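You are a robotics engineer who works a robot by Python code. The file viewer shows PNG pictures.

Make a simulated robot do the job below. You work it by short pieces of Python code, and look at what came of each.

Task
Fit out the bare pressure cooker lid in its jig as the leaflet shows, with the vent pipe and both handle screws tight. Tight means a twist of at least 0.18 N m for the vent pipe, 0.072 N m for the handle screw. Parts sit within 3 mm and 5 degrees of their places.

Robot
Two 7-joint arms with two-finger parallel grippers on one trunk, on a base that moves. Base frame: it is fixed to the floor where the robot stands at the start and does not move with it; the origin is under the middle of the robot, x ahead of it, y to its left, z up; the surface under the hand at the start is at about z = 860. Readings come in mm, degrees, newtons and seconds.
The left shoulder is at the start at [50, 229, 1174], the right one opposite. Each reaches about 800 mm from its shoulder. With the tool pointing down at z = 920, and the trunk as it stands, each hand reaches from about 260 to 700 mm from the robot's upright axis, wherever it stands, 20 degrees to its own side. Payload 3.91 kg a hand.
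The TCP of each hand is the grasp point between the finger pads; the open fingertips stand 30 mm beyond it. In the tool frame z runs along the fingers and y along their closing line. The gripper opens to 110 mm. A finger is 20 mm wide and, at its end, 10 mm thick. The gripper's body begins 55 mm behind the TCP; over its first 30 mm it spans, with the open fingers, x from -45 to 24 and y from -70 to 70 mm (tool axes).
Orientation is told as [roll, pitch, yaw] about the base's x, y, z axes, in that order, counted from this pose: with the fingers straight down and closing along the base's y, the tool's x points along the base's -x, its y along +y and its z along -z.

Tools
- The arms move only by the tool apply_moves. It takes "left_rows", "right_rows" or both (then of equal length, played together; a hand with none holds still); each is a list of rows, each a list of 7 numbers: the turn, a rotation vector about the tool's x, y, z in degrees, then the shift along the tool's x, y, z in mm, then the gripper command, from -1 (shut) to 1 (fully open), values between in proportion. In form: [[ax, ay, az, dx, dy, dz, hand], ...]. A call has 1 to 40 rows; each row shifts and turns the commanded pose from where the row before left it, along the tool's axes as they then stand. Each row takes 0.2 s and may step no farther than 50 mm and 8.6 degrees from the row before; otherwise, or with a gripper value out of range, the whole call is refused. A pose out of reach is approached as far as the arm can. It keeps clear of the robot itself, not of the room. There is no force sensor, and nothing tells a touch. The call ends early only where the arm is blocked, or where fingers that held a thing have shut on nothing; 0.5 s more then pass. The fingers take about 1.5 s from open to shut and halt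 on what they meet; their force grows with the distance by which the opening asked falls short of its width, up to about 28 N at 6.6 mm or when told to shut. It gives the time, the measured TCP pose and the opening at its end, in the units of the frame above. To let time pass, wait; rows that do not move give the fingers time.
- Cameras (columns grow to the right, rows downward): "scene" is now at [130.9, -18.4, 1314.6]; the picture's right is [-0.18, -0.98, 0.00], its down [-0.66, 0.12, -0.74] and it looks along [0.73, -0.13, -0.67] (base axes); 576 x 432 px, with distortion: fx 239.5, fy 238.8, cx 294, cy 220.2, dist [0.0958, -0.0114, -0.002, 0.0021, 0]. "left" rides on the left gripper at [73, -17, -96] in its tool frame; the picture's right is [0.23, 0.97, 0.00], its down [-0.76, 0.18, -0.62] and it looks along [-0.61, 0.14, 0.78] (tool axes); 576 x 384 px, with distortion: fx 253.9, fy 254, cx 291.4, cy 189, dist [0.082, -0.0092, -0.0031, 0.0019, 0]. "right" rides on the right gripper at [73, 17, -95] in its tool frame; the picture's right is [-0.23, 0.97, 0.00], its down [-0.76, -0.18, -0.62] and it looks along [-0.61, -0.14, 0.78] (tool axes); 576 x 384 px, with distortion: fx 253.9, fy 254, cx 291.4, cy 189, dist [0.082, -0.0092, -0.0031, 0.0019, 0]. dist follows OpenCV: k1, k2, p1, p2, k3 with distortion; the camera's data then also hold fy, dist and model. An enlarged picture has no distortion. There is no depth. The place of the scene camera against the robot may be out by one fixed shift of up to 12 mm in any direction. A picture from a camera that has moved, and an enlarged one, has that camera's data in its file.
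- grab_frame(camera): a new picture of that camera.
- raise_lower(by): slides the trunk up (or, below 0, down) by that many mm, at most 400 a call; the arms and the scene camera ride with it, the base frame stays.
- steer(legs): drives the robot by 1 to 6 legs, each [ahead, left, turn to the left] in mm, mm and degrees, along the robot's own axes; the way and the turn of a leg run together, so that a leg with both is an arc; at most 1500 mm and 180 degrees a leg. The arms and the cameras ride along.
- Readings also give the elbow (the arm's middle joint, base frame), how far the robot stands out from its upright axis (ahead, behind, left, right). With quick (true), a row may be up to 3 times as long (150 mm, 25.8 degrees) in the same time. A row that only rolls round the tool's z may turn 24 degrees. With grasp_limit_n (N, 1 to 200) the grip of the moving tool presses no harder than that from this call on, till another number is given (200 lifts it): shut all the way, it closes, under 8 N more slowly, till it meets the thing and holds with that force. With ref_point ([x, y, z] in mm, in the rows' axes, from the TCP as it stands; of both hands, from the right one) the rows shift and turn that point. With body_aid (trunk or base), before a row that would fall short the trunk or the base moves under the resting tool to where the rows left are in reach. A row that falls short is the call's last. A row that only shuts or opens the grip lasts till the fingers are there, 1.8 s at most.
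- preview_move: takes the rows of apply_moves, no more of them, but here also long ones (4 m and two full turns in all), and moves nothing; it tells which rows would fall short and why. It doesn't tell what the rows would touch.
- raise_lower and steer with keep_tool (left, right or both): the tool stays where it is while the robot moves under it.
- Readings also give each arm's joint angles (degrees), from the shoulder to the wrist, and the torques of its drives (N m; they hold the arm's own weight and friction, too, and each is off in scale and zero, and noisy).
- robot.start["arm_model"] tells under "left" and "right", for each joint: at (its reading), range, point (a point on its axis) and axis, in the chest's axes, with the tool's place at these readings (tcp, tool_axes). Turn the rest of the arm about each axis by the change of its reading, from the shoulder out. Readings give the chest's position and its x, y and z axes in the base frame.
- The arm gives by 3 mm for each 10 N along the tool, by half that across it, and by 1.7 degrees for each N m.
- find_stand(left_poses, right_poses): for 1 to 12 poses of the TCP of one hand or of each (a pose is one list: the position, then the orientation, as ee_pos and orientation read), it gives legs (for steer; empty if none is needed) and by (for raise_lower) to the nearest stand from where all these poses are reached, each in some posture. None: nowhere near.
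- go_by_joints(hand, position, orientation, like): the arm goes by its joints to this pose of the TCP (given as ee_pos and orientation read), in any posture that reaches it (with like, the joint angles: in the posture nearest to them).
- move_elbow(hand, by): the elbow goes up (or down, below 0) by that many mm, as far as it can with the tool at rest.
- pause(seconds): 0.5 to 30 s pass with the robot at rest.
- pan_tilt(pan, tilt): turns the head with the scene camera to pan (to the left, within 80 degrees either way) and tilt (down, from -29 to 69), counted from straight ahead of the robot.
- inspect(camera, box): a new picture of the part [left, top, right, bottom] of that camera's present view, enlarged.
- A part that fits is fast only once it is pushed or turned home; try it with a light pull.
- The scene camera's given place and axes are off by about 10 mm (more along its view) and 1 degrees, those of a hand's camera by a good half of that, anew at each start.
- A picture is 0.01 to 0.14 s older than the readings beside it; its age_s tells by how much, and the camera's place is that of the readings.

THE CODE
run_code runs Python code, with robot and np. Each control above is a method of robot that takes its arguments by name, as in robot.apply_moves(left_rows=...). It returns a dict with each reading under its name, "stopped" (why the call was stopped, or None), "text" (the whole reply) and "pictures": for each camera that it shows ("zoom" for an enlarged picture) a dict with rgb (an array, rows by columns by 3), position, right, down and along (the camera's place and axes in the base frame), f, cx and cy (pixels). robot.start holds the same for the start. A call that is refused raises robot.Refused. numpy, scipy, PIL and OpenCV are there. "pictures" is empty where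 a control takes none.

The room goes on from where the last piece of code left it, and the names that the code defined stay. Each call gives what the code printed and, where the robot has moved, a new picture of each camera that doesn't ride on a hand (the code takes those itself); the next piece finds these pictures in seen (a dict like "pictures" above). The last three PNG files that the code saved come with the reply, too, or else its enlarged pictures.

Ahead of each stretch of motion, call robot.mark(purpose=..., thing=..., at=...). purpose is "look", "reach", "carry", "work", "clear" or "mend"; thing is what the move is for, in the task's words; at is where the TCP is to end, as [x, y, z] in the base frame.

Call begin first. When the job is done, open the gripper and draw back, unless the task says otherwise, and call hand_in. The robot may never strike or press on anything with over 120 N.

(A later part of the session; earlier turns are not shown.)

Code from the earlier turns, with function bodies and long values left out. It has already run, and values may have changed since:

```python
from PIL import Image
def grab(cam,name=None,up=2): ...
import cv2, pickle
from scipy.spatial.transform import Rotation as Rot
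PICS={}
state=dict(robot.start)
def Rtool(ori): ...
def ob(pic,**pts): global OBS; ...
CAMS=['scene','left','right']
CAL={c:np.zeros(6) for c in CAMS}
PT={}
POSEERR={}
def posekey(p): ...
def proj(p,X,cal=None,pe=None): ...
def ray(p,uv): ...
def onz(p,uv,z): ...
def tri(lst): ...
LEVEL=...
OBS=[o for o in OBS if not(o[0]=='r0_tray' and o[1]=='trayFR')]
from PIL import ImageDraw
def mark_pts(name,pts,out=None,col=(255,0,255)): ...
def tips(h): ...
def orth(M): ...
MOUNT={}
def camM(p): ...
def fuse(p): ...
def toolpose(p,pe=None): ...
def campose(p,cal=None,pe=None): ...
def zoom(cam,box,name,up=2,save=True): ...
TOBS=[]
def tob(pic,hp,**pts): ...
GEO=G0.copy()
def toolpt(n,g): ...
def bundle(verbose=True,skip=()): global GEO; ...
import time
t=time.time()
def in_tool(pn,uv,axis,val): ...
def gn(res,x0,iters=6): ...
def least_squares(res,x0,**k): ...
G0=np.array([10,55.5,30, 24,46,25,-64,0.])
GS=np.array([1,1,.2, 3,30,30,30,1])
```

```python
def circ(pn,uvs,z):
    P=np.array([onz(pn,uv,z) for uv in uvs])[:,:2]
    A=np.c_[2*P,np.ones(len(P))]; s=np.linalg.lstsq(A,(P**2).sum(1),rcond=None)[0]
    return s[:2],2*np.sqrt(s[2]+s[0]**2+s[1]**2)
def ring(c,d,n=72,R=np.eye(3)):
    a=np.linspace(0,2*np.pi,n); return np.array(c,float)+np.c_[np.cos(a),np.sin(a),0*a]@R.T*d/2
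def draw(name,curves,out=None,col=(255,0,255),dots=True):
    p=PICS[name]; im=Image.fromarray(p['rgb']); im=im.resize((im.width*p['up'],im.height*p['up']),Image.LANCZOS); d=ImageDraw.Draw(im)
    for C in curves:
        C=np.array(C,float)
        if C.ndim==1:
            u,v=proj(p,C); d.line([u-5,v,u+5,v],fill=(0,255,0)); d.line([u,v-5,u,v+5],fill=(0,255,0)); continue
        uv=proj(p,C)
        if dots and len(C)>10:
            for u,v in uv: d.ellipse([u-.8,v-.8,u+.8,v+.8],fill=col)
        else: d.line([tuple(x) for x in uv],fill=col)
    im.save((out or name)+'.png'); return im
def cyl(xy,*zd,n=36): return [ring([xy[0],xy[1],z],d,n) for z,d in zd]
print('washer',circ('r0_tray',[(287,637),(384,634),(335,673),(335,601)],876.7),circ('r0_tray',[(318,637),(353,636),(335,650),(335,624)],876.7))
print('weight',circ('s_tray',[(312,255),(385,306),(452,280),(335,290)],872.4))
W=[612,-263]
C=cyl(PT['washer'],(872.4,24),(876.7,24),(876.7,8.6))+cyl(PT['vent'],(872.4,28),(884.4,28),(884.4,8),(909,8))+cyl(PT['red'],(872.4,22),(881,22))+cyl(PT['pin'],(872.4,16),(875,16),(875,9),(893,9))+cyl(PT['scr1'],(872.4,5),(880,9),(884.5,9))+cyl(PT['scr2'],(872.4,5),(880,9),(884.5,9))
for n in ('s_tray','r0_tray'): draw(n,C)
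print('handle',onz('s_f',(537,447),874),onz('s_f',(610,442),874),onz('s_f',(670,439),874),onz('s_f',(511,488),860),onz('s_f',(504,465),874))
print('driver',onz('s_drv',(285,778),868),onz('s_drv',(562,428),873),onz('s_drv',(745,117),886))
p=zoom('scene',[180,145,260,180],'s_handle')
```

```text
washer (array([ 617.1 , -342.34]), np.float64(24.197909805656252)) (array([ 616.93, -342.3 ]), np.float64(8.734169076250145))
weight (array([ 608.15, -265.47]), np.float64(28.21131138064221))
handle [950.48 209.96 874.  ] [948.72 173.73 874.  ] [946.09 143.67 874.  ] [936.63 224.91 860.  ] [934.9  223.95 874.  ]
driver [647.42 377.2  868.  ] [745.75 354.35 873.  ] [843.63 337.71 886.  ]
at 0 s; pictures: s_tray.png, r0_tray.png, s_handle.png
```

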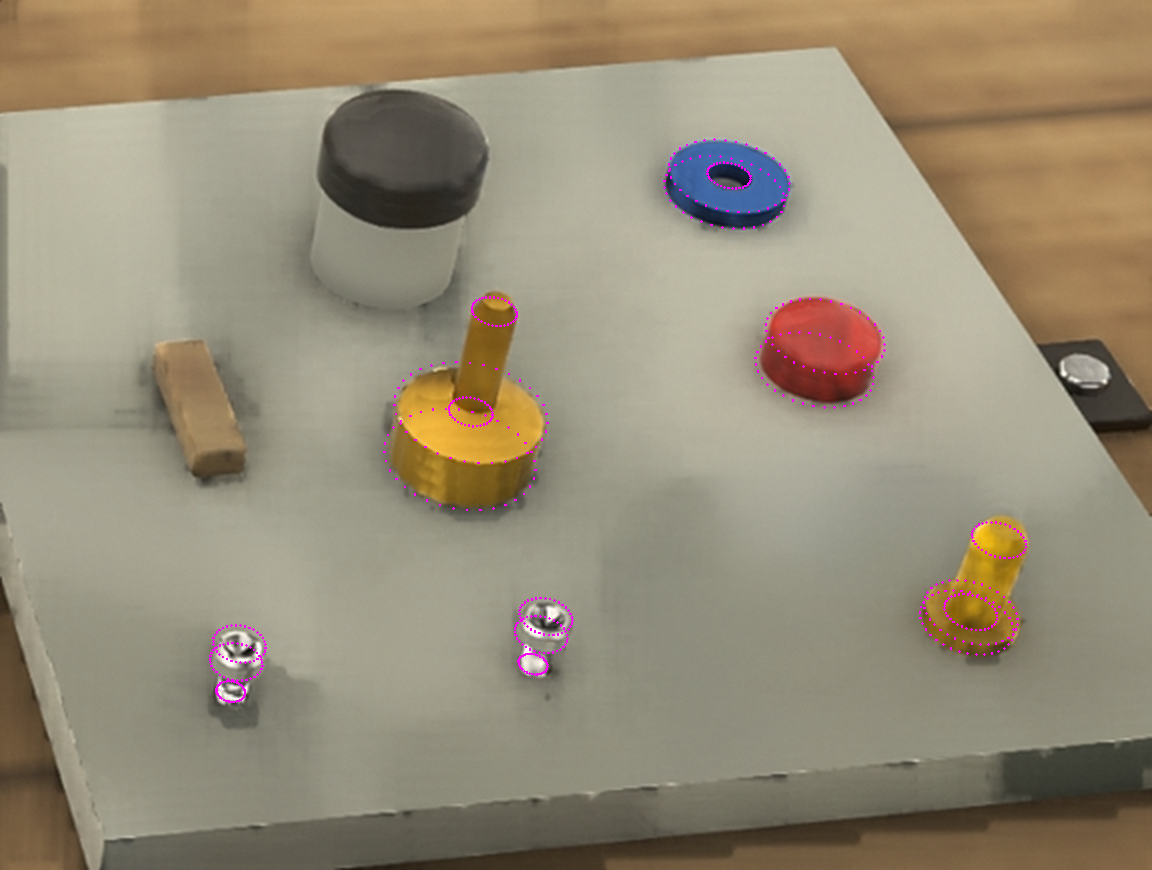

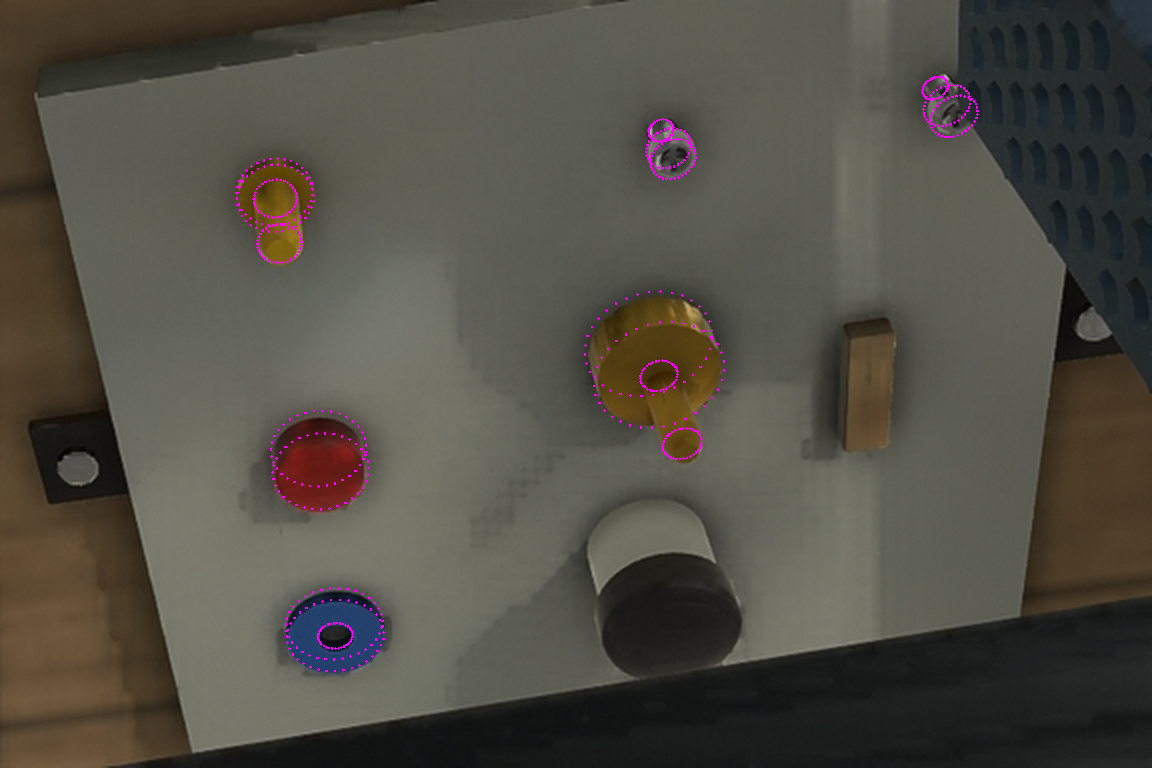

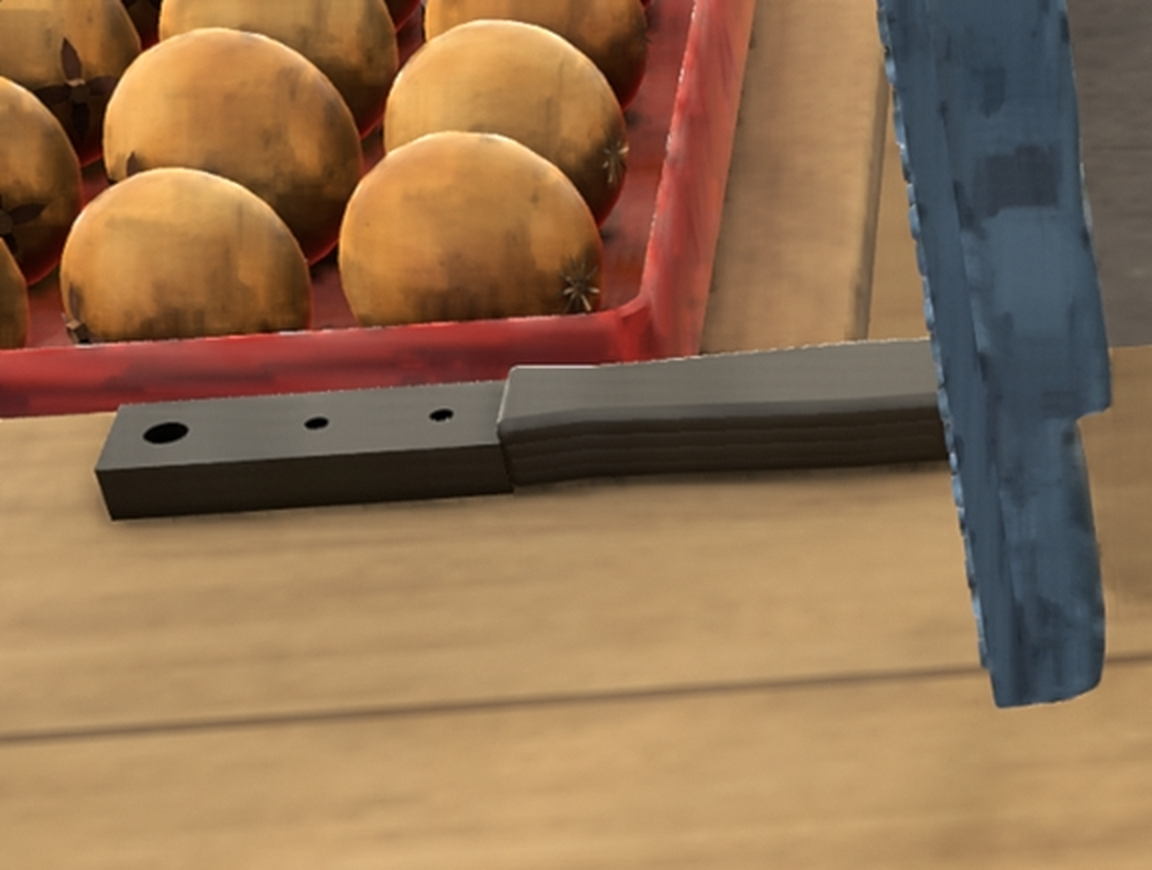

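```python
p=zoom('scene',[0,0,576,432],'s_all')
def fs(**k):
    try: print(robot.find_stand(**k)['text'])
    except robot.Refused as e: print('refused',e)
fs(left_poses=[[945,110,893,0,0,87]])
fs(left_poses=[[945,110,893,0,0,-93]])
fs(right_poses=[[945,110,893,0,0,87]])
fs(right_poses=[[945,110,893,0,0,-93]])
fs(right_poses=[[617,-342,903,0,0,0],[513,203,940,0,0,0],[539,155,935,0,0,0]])
for x in (800,850,880,900,920):
    print(x); fs(left_poses=[[x,229,893,0,0,0]])
```

```text
legs: [[1200.0, -225.0, 0.0]]
by: 0.0
legs: [[1200.0, -225.0, 0.0]]
by: 0.0
legs: [[750.0, 825.0, 0.0]]
by: -100.0
legs: [[750.0, 825.0, 0.0]]
by: -100.0
legs: [[225.0, 75.0, 0.0]]
by: 0.0
800
legs: [[150.0, 75.0, 0.0], [0.0, 0.0, -30.0]]
by: -100.0
850
legs: [[150.0, 75.0, 0.0], [0.0, 0.0, -60.0]]
by: 0.0
880
legs: [[150.0, 150.0, 0.0], [0.0, 0.0, -60.0]]
by: -100.0
900
legs: [[150.0, 150.0, 0.0], [0.0, 0.0, -60.0]]
by: -100.0
920
legs: [[1200.0, -225.0, 0.0]]
by: 0.0
at 0 s; pictures: scene, s_all.png
```

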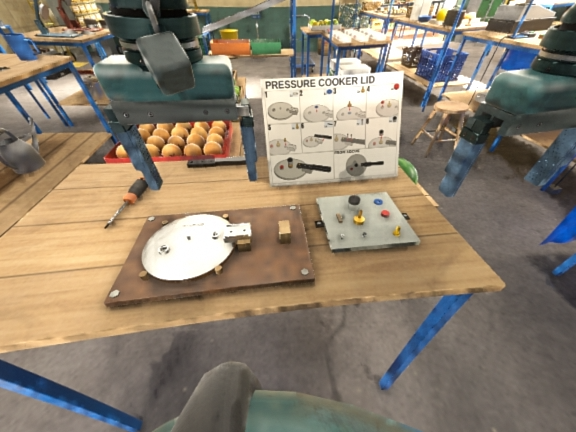

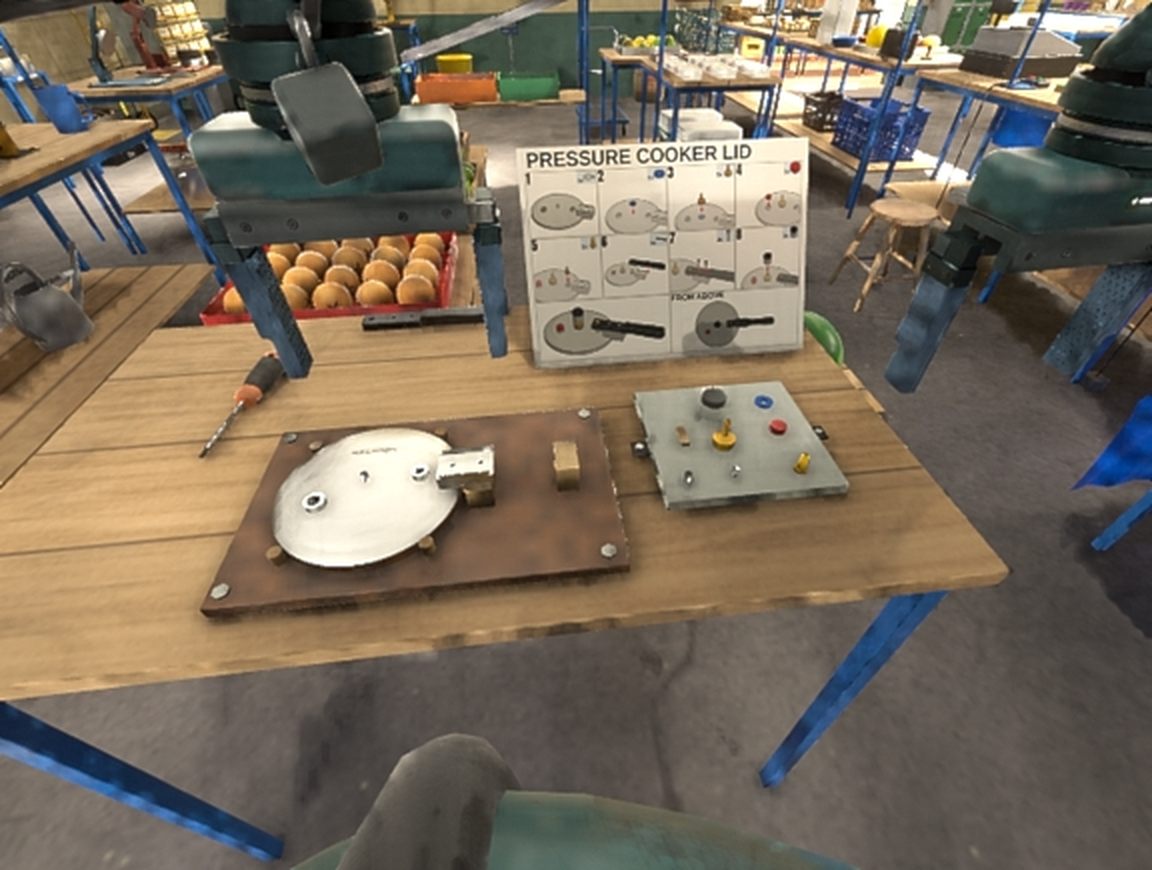

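```python
for n,uv in dict(NR=(1008,570),N2=(100,683),FL=(162,328),FR=(803,312),L=(0,485),leafL=(537,368),leafR=(803,349),jigNL=(203,607)).items(): print(n,onz('s_all',uv,860))
print('leg feet',onz('s_all',(770,783),0),onz('s_all',(275,855),0))
for z in (1050,1080,1100,1120): print(z,onz('s_all',(516,148),z),onz('s_all',(808,139),z))
AM=robot.start['arm_model']
def rod(a,th):
    K=np.array([[0,-a[2],a[1]],[a[2],0,-a[0]],[-a[1],a[0],0]]); return np.eye(3)+np.sin(th)*K+(1-np.cos(th))*K@K
AMN={h:dict(at=np.array(AM[h]['at']),rng=np.array(AM[h]['range']),P=np.array(AM[h]['point']),A=np.array([np.array(a)/np.linalg.norm(a) for a in AM[h]['axis']]),tcp=np.array(AM[h]['tcp']),R=orth(np.array(AM[h]['tool_axes']).T)) for h in AM}
def fk(h,q,full=False):
    m=AMN[h]; R=np.eye(3); t=np.zeros(3); Ps=[];As=[]
    for i in range(7):
        Ps.append(R@m['P'][i]+t); As.append(R@m['A'][i])
        Ri=rod(m['A'][i],np.radians(q[i]-m['at'][i])); t=t+R@(m['P'][i]-Ri@m['P'][i]); R=R@Ri
    if full: return R@m['tcp']+t,R@m['R'],np.array(Ps),np.array(As)
    return R@m['tcp']+t,R@m['R']
def ik(h,pos,R,q0,it=60,margin=3):
    m=AMN[h]; q=np.array(q0,float); lo=m['rng'][:,0]+margin; hi=m['rng'][:,1]-margin
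    for k in range(it):
        t,Rc,Ps,As=fk(h,q,True)
        e=np.r_[pos-t,200*Rot.from_matrix(R@Rc.T).as_rotvec()]
        if np.linalg.norm(e)<.1: break
        J=np.vstack([np.cross(As,t-Ps).T,200*As.T])
        dq=J.T@np.linalg.solve(J@J.T+100*np.eye(6),e)
        blk=((q<=lo)&(dq<0))|((q>=hi)&(dq>0))
        if blk.any():
            J[:,blk]=0; dq=J.T@np.linalg.solve(J@J.T+100*np.eye(6),e)
        dq=np.degrees(dq); dq*=min(1,20/max(1e-9,np.abs(dq).max())); q=np.clip(q+dq,lo,hi)
    return q,np.linalg.norm(e)
m=AMN['left']; print(np.linalg.norm(m['P'][3]-m['P'][1]),np.linalg.norm(m['P'][5]-m['P'][3]))
for e in (2,10,20,30):
    q=m['at'].copy(); q[3]=e; t,R,Ps,As=fk('left',q,True); print(e,np.linalg.norm(Ps[5]-Ps[1]))
```

```text
NR [ 335.99 -479.15  860.  ]
N2 [374.83 365.47 860.  ]
FL [1013.77  569.25  860.  ]
FR [ 859.96 -527.98  860.  ]
L [651.14 603.75 860.  ]
leafL [775.36 -51.11 860.  ]
leafR [ 749.68 -471.47  860.  ]
jigNL [436.05 304.54 860.  ]
leg feet [ 365.47 -453.62    0.  ] [422.39 579.03   0.  ]
1050 [1252.67  -73.05 1050.  ] [1199.17 -656.04 1050.  ]
1080 [1120.26  -66.59 1080.  ] [1073.03 -581.21 1080.  ]
1100 [1031.98  -62.28 1100.  ] [ 988.93 -531.32 1100.  ]
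1120 [ 943.7   -57.97 1120.  ] [ 904.84 -481.43 1120.  ]
310.61715986081646 300.6844525411981
2 610.5964251717403
10 611.1568066288573
20 607.672351884491
30 599.5643965505221
at 0 s; pictures: none, as the robot has not moved
```

```python
from scipy.spatial.transform import Slerp
from scipy.ndimage import uniform_filter1d
def Rz(a): return rod([0,0,1.],np.radians(a))
def Ry(yaw): return Rtool([0,0,yaw])
def ori(R): return Rot.from_matrix(R@np.diag([-1.,1,-1])).as_euler('xyz',degrees=True)
CMD={'left':dict(p=toolpose('l0_b')[0].copy(),R=Ry(0),o=110.),'right':dict(p=toolpose('r0_b')[0].copy(),R=Ry(0),o=110.)}
def gcmd(o): return float(np.clip(o/55-1,-1,1))
def plan(c,wps,step=42,ang=8,blend=30,n=None,ease=True):
    """wps: list of (pos,R or None,opening or None) -> list of poses on a blended, eased path"""
    P=[c['p']];Rs=[c['R']];O=[c['o']]
    for w in wps:
        w=list(w)+[None]*(3-len(w))
        P.append(P[-1] if w[0] is None else np.array(w[0],float)); Rs.append(Rs[-1] if w[1] is None else (Ry(w[1]) if np.isscalar(w[1]) else w[1])); O.append(O[-1] if w[2] is None else w[2])
    P=np.array(P)
    L=[max(np.linalg.norm(P[i+1]-P[i])/step,np.degrees(Rot.from_matrix(Rs[i].T@Rs[i+1]).magnitude())/ang,1e-3) for i in range(len(P)-1)]
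    S=np.r_[0,np.cumsum(L)]; tot=S[-1]; sl=Slerp(S,Rot.from_matrix(np.array(Rs)))
    def wts(n):
        w=np.ones(n)
        if ease and n>=3:
            w[0]=w[-1]=.4
            if n>=6: w[1]=w[-2]=.75
        return w
    m=1
    while wts(m).sum()<tot-1e-6: m+=1
    if n: m=max(m,n)
    s=np.cumsum(wts(m))/wts(m).sum()*tot; s[-1]=tot; out=[]
    for x in s:
        hw=min(blend/step,x,tot-x); xs=np.linspace(x-hw,x+hw,21)
        out.append(dict(p=np.array([np.interp(xs,S,P[:,k]).mean() for k in range(3)]),R=sl(min(x,tot)).as_matrix(),o=float(np.interp(x,S,O))))
    return out
def torows(c,poses):
    rows=[]
    for q in poses:
        rv=np.degrees(Rot.from_matrix(c['R'].T@q['R']).as_rotvec()); d=c['R'].T@(q['p']-c['p'])
        rows.append([round(float(v),5) for v in np.r_[rv,d]]+[gcmd(q['o'])]); c=q
    return rows
def both(left,right):
    n=max(len(left or []),len(right or [])); k={}
    for h,ps in (('left',left),('right',right)):
        if ps: k[h+'_rows']=torows(CMD[h],ps+[ps[-1]]*(n-len(ps)))
    return k
def preview(left=None,right=None):
    try: r=robot.preview_move(**both(left,right)); print(r['text']); return r
    except robot.Refused as e: print('refused',e)
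def pose(p,R,o=110): return dict(p=np.array(p,float),R=Ry(R) if np.isscalar(R) else R,o=o)
for B in ([150,75],[190,75],[190,110],[210,110]):
    b=np.r_[B,0]; print('---',B)
    Lp=pose(np.array([600,450,1120])-b,45)
    preview(left=[Lp],right=[pose(np.array(p)-b,y) for p,y in (([617,-342,960],-20),([617,-342,903],-20),([617,-342,990],-20),([539,155,990],0),([539,155,930],0),([513,203,935],0))])
```

```text
--- [150, 75]
right hand would fall short: row 4, 5, 6 (row 4: joint 1, 2 at its end (1 is at the shoulder); short by 205.0 mm and 8.0 degrees; another posture of the arm reaches the last pose; with body_aid the robot looks for a place from which the rows are in reach)
--- [190, 75]
right hand would fall short: row 4, 5, 6 (row 4: joint 1, 2 at its end (1 is at the shoulder); short by 190.0 mm and 7.0 degrees; another posture of the arm reaches the last pose; with body_aid the robot looks for a place from which the rows are in reach)
--- [190, 110]
right hand would fall short: row 4, 5, 6 (row 4: joint 1, 2 at its end (1 is at the shoulder); short by 153.0 mm and 6.0 degrees; another posture of the arm reaches the last pose; with body_aid the robot looks for a place from which the rows are in reach)
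--- [210, 110]
right hand would fall short: row 4, 5, 6 (row 4: joint 1, 2 at its end (1 is at the shoulder); short by 149.0 mm and 5.0 degrees; another posture of the arm reaches the last pose; with body_aid the robot looks for a place from which the rows are in reach)
at 0 s; pictures: scene
```

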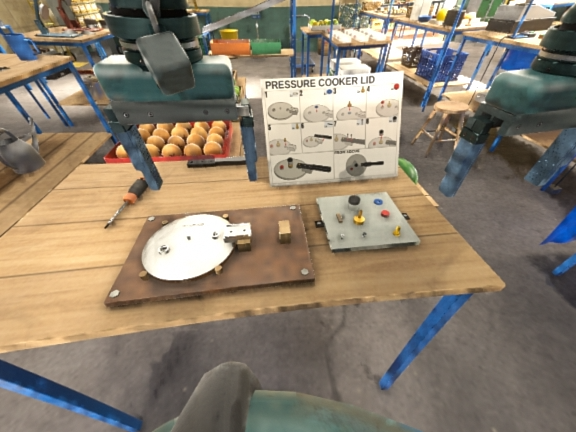

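```python
rng=np.random.default_rng(0)
def sols(h,pos,R,base=(0,0,0),zc=1174,n=60,margin=3):
    Rb=Rz(base[2]); pc=Rb.T@(np.array(pos,float)-np.array([base[0],base[1],zc])); Rc=Rb.T@(Ry(R) if np.isscalar(R) else R)
    m=AMN[h]; out=[]
    for i in range(n):
        q,e=ik(h,pc,Rc,rng.uniform(m['rng'][:,0],m['rng'][:,1]),margin=margin)
        if e<.5: out.append((min((q-m['rng'][:,0]).min(),(m['rng'][:,1]-q).min()),q,fk(h,q,True)[2][3]))
    return sorted(out,key=lambda s:-s[0])
for nm,p,y in (('washer',[617,-342,960],-20),('scr1',[500,-198,910],0),('stud',[539,155,930],0),('seatR',[513,203,935],0),('drive',[533,61,1100],0)):
    print(nm)
    for s in sols('right',p,y,(190,90,0))[:10]: print('  ',round(s[0]),s[1].round(),s[2].round())
```

```text
washer
   27 [ 82.  76. -85.  98.  88. -88.  42.] [ 142. -526.  -11.]
   26 [-39. 121.  15.  98. 112. -61.  37.] [ 167. -493.  114.]
   26 [ -40.  119.   17.   98.  -70.   63. -142.] [ 165. -497.  108.]
   25 [ 72.  76. -73.  98.  86. -90.  42.] [ 141. -525.  -23.]
   24 [ 70.  76. -71.  98.  85. -91.  42.] [ 141. -525.  -25.]
   23 [  67.   75.  -67.   98.  -96.   92. -138.] [ 141. -524.  -30.]
   22 [  63.   75.  -62.   98.  -97.   93. -138.] [ 141. -524.  -36.]
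   18 [ 51.  73. -47.  98.  80. -97.  41.] [ 142. -520.  -56.]
   15 [ 121.   -7.  132.   98. -122.  -53.  -49.] [ 323. -208.  147.]
   14 [121.  -6. 133.  98.  57.  52. 132.] [ 321. -211.  150.]
scr1
   10 [ -42.  125.   15.  134.  -93.   50. -118.] [ 186. -481.  120.]
   10 [-45. 120.  19. 134.  86. -54.  62.] [ 178. -493.  102.]
   10 [-43. 124.  16. 134.  87. -51.  62.] [ 184. -484.  116.]
   10 [-40. 131.  10. 134.  90. -43.  63.] [ 198. -459.  146.]
   10 [  49.   76.  -63.  134. -106.   87. -124.] [ 126. -525.  -54.]
   10 [  53.   76.  -67.  134. -105.   86. -124.] [ 128. -526.  -49.]
   10 [  57.   77.  -72.  134. -105.   85. -124.] [ 129. -526.  -44.]
   10 [ 21.  67. -30. 134.  69. -99.  52.] [ 112. -511. -115.]
   10 [  40.   74.  -52.  134. -107.   90. -125.] [ 123. -523.  -68.]
   10 [ 23.  69. -33. 134.  70. -98.  53.] [ 114. -513. -107.]
stud
   28 [ 85.   5. -95. 100. -96.  86. -84.] [ 359. -235.  -30.]
   27 [ 90.   4. -99. 100. -92.  81. -84.] [ 361. -232.   -5.]
   25 [  98.    2. -107.  100.   95.  -72.   96.] [ 358. -221.   37.]
   24 [  80.    5.  -90.  100. -100.   91.  -85.] [ 355. -236.  -56.]
   21 [ 108.   -2. -117.  100.  105.  -61.   94.] [ 347. -201.   86.]
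   19 [ 112.   -4. -121.  100.  110.  -56.   92.] [ 339. -189.  106.]
   18 [  74.    5.  -85.  100. -105.   97.  -86.] [ 349. -234.  -84.]
   15 [  71.    4.  -82.  100.   72. -100.   93.] [ 345. -232.  -99.]
   12 [  68.    4.  -79.  100. -111.  103.  -88.] [ 339. -229. -114.]
   9 [ 125.  -14. -132.  100.  130.  -42.   81.] [ 302. -142.  159.]
seatR
   19 [  76.   -4.  -87.   95. -103.   95.  -81.] [ 349. -186.  -73.]
   16 [ 72.  -5. -83.  95.  73. -99.  98.] [ 343. -184.  -92.]
   16 [ 100.   -7. -107.   95.   99.  -71.  100.] [ 351. -170.   48.]
   14 [ 105.   -9. -112.   95.  104.  -65.   99.] [ 345. -162.   71.]
   14 [ 105.   -9. -112.   95.  -76.   65.  -81.] [ 345. -161.   72.]
   9 [  65.   -6.  -77.   95.   66. -106.   95.] [ 330. -178. -124.]
   9 [  65.   -6.  -77.   95. -114.  106.  -85.] [ 330. -178. -125.]
   9 [ 116.  -14. -121.   95.  117.  -54.   94.] [ 321. -135.  120.]
   7 [  63.   -6.  -76.   95. -116.  108.  -86.] [ 326. -176. -132.]
   6 [  62.   -7.  -74.   95. -118.  109.  -87.] [ 322. -174. -140.]
drive
   32 [ 136.   17. -115.  112.  -51.   69. -102.] [ 266. -304.  210.]
   32 [ 128.   20. -106.  112.  -58.   76.  -97.] [ 289. -319.  177.]
   32 [ 129.   20. -108.  112.  123.  -75.   82.] [ 286. -317.  182.]
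   32 [ 121.   22. -100.  112.  -62.   82.  -94.] [ 304. -325.  151.]
   28 [115.  22. -93. 112. -66.  87. -91.] [ 318. -329.  122.]
   26 [112.  22. -91. 112. -68.  89. -90.] [ 322. -329.  112.]
   20 [ 148.   10. -127.  112.  -37.   60. -114.] [ 225. -269.  253.]
   19 [105.  22. -83. 112. -73.  96. -88.] [ 335. -327.   77.]
   17 [103.  22. -81. 112. 107. -98.  92.] [ 337. -326.   70.]
   15 [ 152.    7. -132.  112.  -30.   57. -119.] [ 208. -252.  267.]
at 0 s; pictures: none, as the robot has not moved
```

```python
q0=np.array(state['right_joint angles']); b=np.array([180,90,1174])
for tgt in ([600,-335,1000],[590,-325,1020]):
    q1,e=ik('right',np.array(tgt)-b,Ry(-20),[100,70,-95,98,-85,80,-138]); print(q1,e)
    for s in np.linspace(0,1,9):
        t,R,Ps,As=fk('right',q0+(q1-q0)*s,True); print((t+b).round(),ori(R).round(),(Ps[3]+b).round())
```

```text
[ 100.06   77.22  -98.83  101.    -87.64   90.55 -136.38] 0.00040316308231273015
[ 536. -233. 1135.] [-0. -0. -0.] [ 280. -390. 1350.]
[ 530. -293. 1134.] [  2.  -3. -11.] [ 240. -410. 1326.]
[ 521. -336. 1117.] [  6.  -3. -19.] [ 214. -426. 1292.]
[ 518. -361. 1090.] [  9.  -2. -25.] [ 203. -438. 1254.]
[ 523. -369. 1058.] [ 12.  -0. -27.] [ 208. -446. 1218.]
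[ 537. -363. 1029.] [ 12.   2. -27.] [ 227. -449. 1190.]
[ 556. -351. 1008.] [ 11.   2. -25.] [ 255. -449. 1174.]
[ 578. -339.  998.] [  7.   2. -22.] [ 287. -444. 1173.]
[ 600. -335. 1000.] [ -0.  -0. -20.] [ 317. -437. 1186.]
[ 102.4    78.08  -97.66  104.12  -86.45   93.72 -134.02] 0.08564411869959764
[ 536. -233. 1135.] [-0. -0. -0.] [ 280. -390. 1350.]
[ 528. -291. 1135.] [  2.  -3. -11.] [ 239. -410. 1326.]
[ 518. -333. 1120.] [  5.  -3. -19.] [ 212. -426. 1292.]
[ 513. -356. 1095.] [  9.  -2. -24.] [ 201. -438. 1255.]
[ 517. -362. 1066.] [ 11.  -0. -27.] [ 206. -445. 1219.]
[ 530. -356. 1041.] [ 12.   2. -26.] [ 224. -449. 1191.]
[ 549. -342. 1023.] [ 10.   2. -25.] [ 252. -449. 1176.]
[ 570. -330. 1016.] [  7.   2. -22.] [ 283. -445. 1175.]
[ 590. -325. 1020.] [ -0.  -0. -20.] [ 312. -438. 1189.]
at 0 s; pictures: none, as the robot has not moved
```

```python
def upd(r,show=True):
    for k,v in r.items():
        if k not in('pictures',): state[k]=v
    if show: print(r['text'])
    if r.get('stopped'): print('STOPPED',r['stopped'])
    return r
robot.mark(purpose='reach',thing='blue washer',at=[617,-342,903])
r=upd(robot.steer(legs=[[180,90,0]]))
if not r['stopped']:
    upd(robot.pan_tilt(pan=-10,tilt=52),False)
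    r=upd(robot.go_by_joints(hand='right',position=[600,-335,1000],orientation=[0,0,-20],like=[100,77,-99,101,-88,90,-136]))
```

```text
clock: 2.0
left_ee_pos: [597.0, 141.6, 1155.6]
left_orientation: [0.0, 0.0, 0.1]
left_opening: 109.8
left_joint angles: [112.6, 23.0, -86.7, 95.7, -67.9, 99.6, -104.7]
left_joint torques: [11.09, 1.64, 4.8, -2.19, -0.13, -0.06, -0.18]
left_elbow: [506.1, 421.1, 1285.6]
right_ee_pos: [538.9, -232.9, 1135.3]
right_orientation: [-0.1, 0.1, -0.1]
right_opening: 109.8
right_joint angles: [-10.1, 124.5, 22.5, 116.8, -55.4, 83.1, -145.3]
right_joint torques: [6.93, 5.1, 4.66, -3.68, 0.12, -0.04, -0.07]
right_elbow: [284.9, -392.7, 1350.1]
trunk travel left (down, up): [-394.0, 109.0]
robot x, y, heading: [182.8, 91.3, 0.2]
stands out: [459.0, 295.0, 389.0, 555.0]
chest position: [185.1, 89.6, 1174.2]
chest axes: [[1.0, -0.0008, -0.0003], [0.0008, 1.0, -0.0001], [0.0003, 0.0001, 1.0]]
head pan, tilt: [-10.2, 42.4]
clock: 7.2
left_ee_pos: [597.1, 141.6, 1156.0]
left_orientation: [0.0, 0.0, 0.0]
left_opening: 109.8
left_joint angles: [112.4, 23.0, -86.5, 95.7, -68.0, 99.7, -104.7]
left_joint torques: [10.91, 1.7, 4.84, -1.75, -0.2, -0.15, -0.15]
left_elbow: [504.8, 424.8, 1288.6]
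right_ee_pos: [601.8, -334.8, 999.2]
right_orientation: [0.0, 0.1, -19.9]
right_opening: 109.8
right_joint angles: [97.1, 77.8, -95.3, 101.8, -88.2, 91.4, -136.3]
right_joint torques: [8.31, -1.03, 6.13, -1.07, 0.16, -0.17, -0.07]
right_elbow: [318.7, -438.9, 1182.5]
trunk travel left (down, up): [-394.0, 109.0]
robot x, y, heading: [183.3, 91.5, 0.2]
stands out: [464.0, 295.0, 389.0, 587.0]
chest position: [185.2, 89.8, 1174.4]
chest axes: [[1.0, -0.0009, 0.0001], [0.0009, 1.0, -0.0001], [-0.0001, 0.0001, 1.0]]
head pan, tilt: [-10.0, 52.1]
at 7 s; pictures: scene
```

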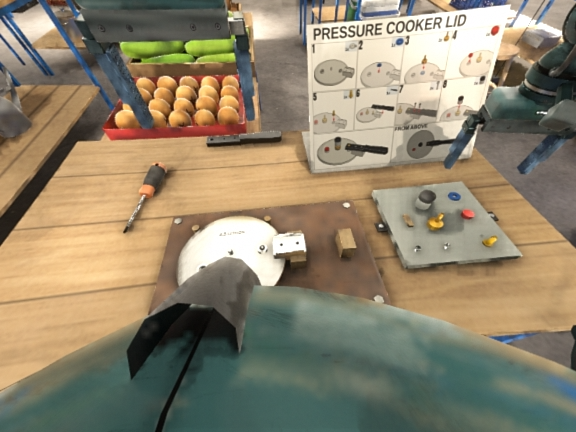

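```python
upd(robot.pan_tilt(pan=-10,tilt=39),False)
INTR={'scene':(239.5,238.8,294,220.2,np.array([0.0958,-0.0114,-0.002,0.0021,0]),576,432),'left':(253.9,254,291.4,189,np.array([0.082,-0.0092,-0.0031,0.0019,0]),576,384)}
INTR['right']=INTR['left']
def look(cam,X,name,w=96,save=True):
    """enlarged picture centred on the base-frame point X, w pixels of the plain view wide"""
    p=zoom(cam,[200,150,300,220],'_tmp',save=False)
    c,M=campose(p); q=(np.array(X,float)-c)@M; fx,fy,cx,cy,D,W,H=INTR[cam]
    uv=cv2.projectPoints(q[None],np.zeros(3),np.zeros(3),np.array([[fx,0,cx],[0,fy,cy],[0,0,1]]),D)[0].ravel()
    h=w*H/W; u=np.clip(uv[0],w/2,W-w/2); v=np.clip(uv[1],h/2,H-h/2)
    return zoom(cam,[u-w/2,v-h/2,u+w/2,v+h/2],name,save=save)
p=look('right',[590,-320,875],'r1_tray',200); print(p['tcp'],p['tc'],ori(p['Rc']))
p=look('scene',[535,115,905],'s1_lid',130); print(p['position'])
p=look('scene',[560,-275,880],'s1_tray',150)
```

```text
[ 601.6 -335.   998.9] [ 600.26 -334.69  999.12] [ -0.06   0.18 -19.92]
[ 318.9   71.7 1321.1]
at 8 s; pictures: scene, r1_tray.png, s1_lid.png, s1_tray.png
```

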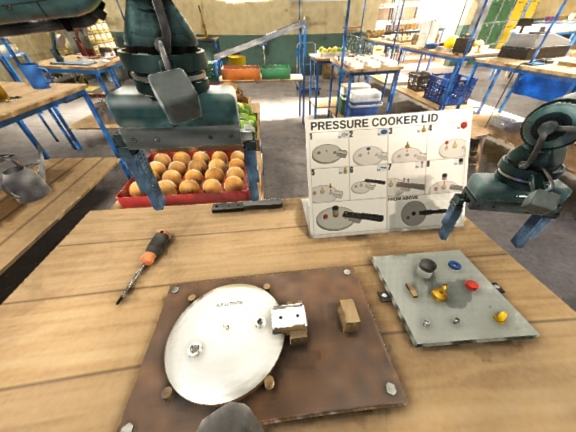

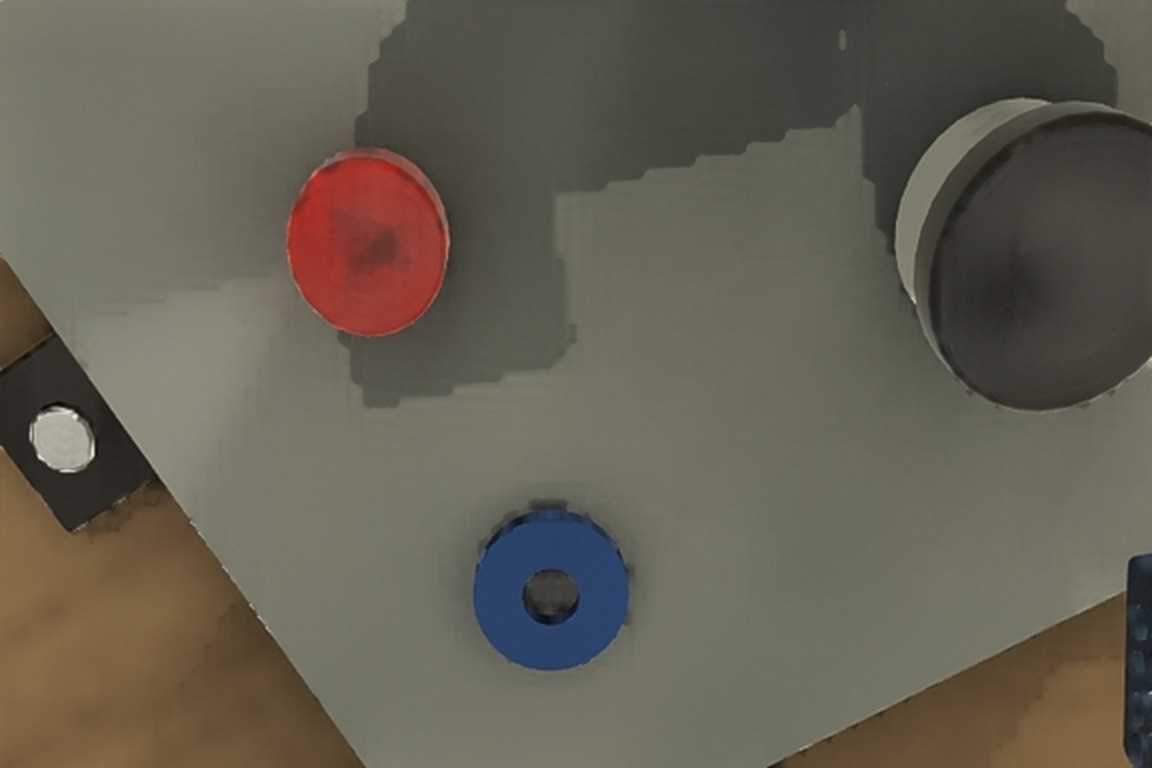

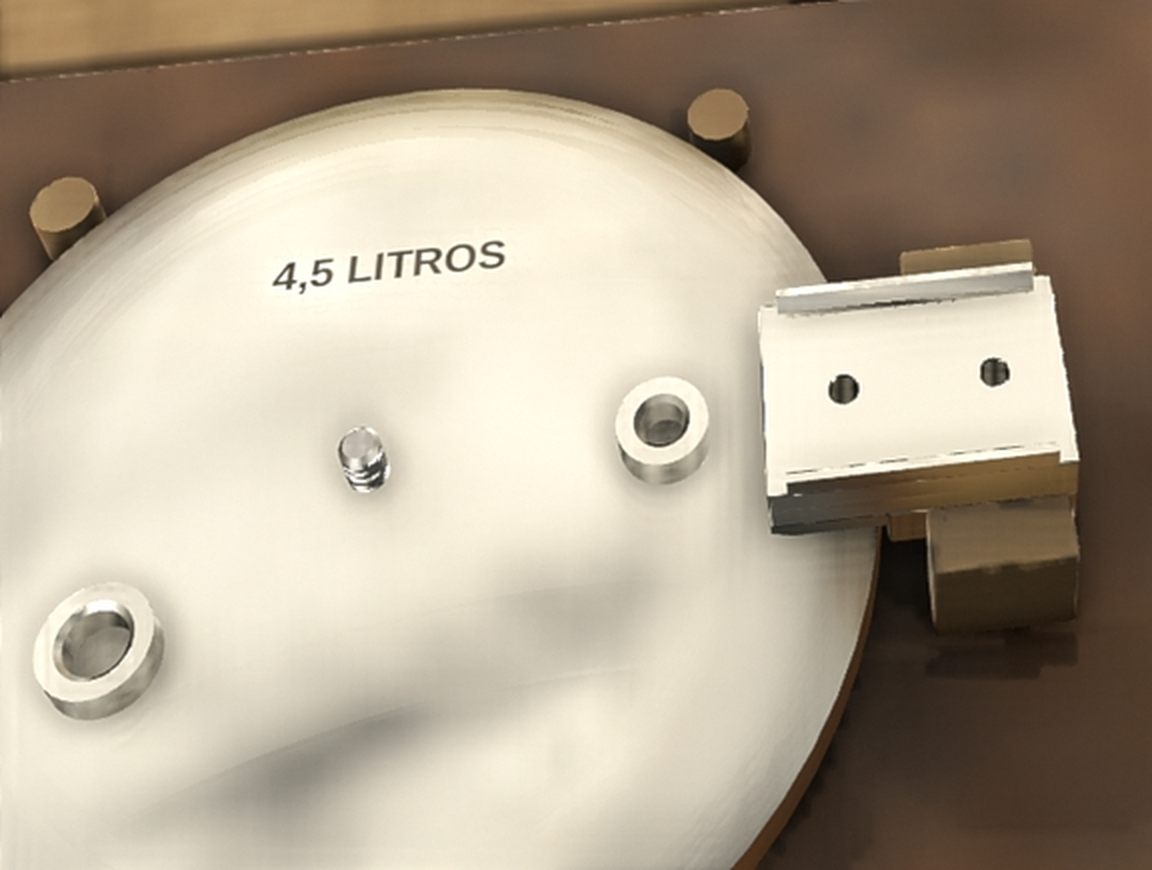

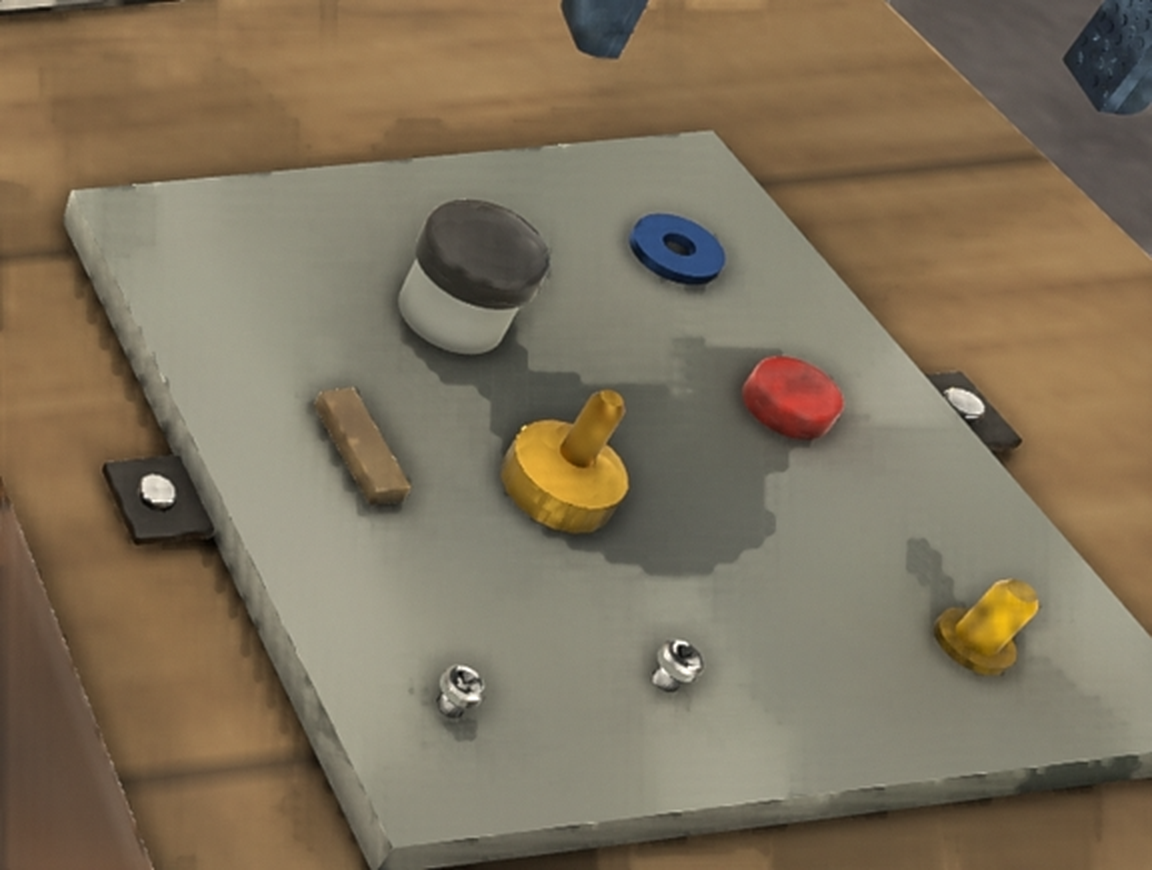

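```python
ob('r1_tray',washer=(552,596.5),tabR=(62,439),red=(367.5,246))
ob('s1_lid',stud=(360,441),seatR=(93,641),seatP=(662,421),h1=(843,388.5),h2=(994.5,372),pegFR=(718,114),pegFL=(65,205))
ob('s1_tray',washer=(679,244),vent=(612,400),scr1=(464,680),scr2=(685,655),trayFR=(711,130),tabR=(965,402),tabL=(158,490),pin=(1019,592),trayNL=(391,850))
OBS=[o for o in OBS if not(o[0]=='r0_tray' and o[1]=='red')]
bundle()
p=look('scene',[945,110,870],'s1_handle',100)
p=look('scene',[730,355,870],'s1_drv',130)
p=look('left',[730,300,870],'l1_drv',220)
```

```text
scene [ 1.01 11.18  0.41 -0.33 -0.62  0.15] +- [0.59 0.74 0.63 0.12 0.08 0.07]
left [-2.32  4.38 -9.69  0.17 -0.02 -0.18] +- [0.27 0.35 0.41 0.11 0.08 0.06]
right [-2.33  6.64 -2.08 -0.84 -0.26  0.21] +- [0.25 0.35 0.39 0.12 0.09 0.06]
boltNR [417.68 -87.72 877.91] +- [0.53 0.36 0.75]
h1 [533.99  61.99 911.19] +- [0.68 0.44 0.87]
h2 [532.31  32.02 911.21] +- [0.64 0.41 0.85]
pegFL [619.4  227.94 889.19] +- [0.98 0.77 1.05]
pegFR [618.15  81.67 889.15] +- [0.84 0.51 1.03]
pegNR [451.79  90.43 889.12] +- [0.64 0.51 1.03]
pin [ 493.15 -332.73  895.18] +- [0.51 0.46 0.79]
red [ 562.51 -336.12  881.36] +- [0.48 0.42 0.83]
restFL [549.16 -50.25 910.9 ] +- [0.63 0.4  0.79]
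restNL [506.34 -48.12 910.81] +- [0.57 0.38 0.78]
restNR [504.38 -72.14 910.73] +- [0.68 0.43 0.87]
scr1 [ 500.78 -197.98  883.78] +- [0.61 0.5  0.94]
scr2 [ 497.32 -252.58  884.35] +- [0.48 0.39 0.75]
seatP [536.13  97.99 906.49] +- [0.89 0.51 1.24]
seatR [512.75 203.17 904.84] +- [0.9  0.75 1.24]
stud [539.35 155.64 910.69] +- [0.97 0.65 1.29]
tabL [ 572.72 -159.93  864.57] +- [0.63 0.41 0.89]
tabR [ 559.77 -393.55  864.57] +- [0.51 0.52 0.88]
trayFR [ 660.38 -386.66  871.79] +- [0.87 0.82 0.94]
trayNL [ 471.92 -166.24  871.84] +- [0.53 0.42 0.93]
vent [ 550.31 -259.22  911.2 ] +- [0.5  0.4  0.77]
washer [ 617.27 -342.11  876.11] +- [0.56 0.47 0.95]
cost 38.1 138 geo [  9.91  55.92  30.03  23.66  46.04  25.28 -63.8   -0.02]
  big r0_f* tMP [-1.12 -4.01]
at 8 s; pictures: s1_handle.png, s1_drv.png, l1_drv.png
```

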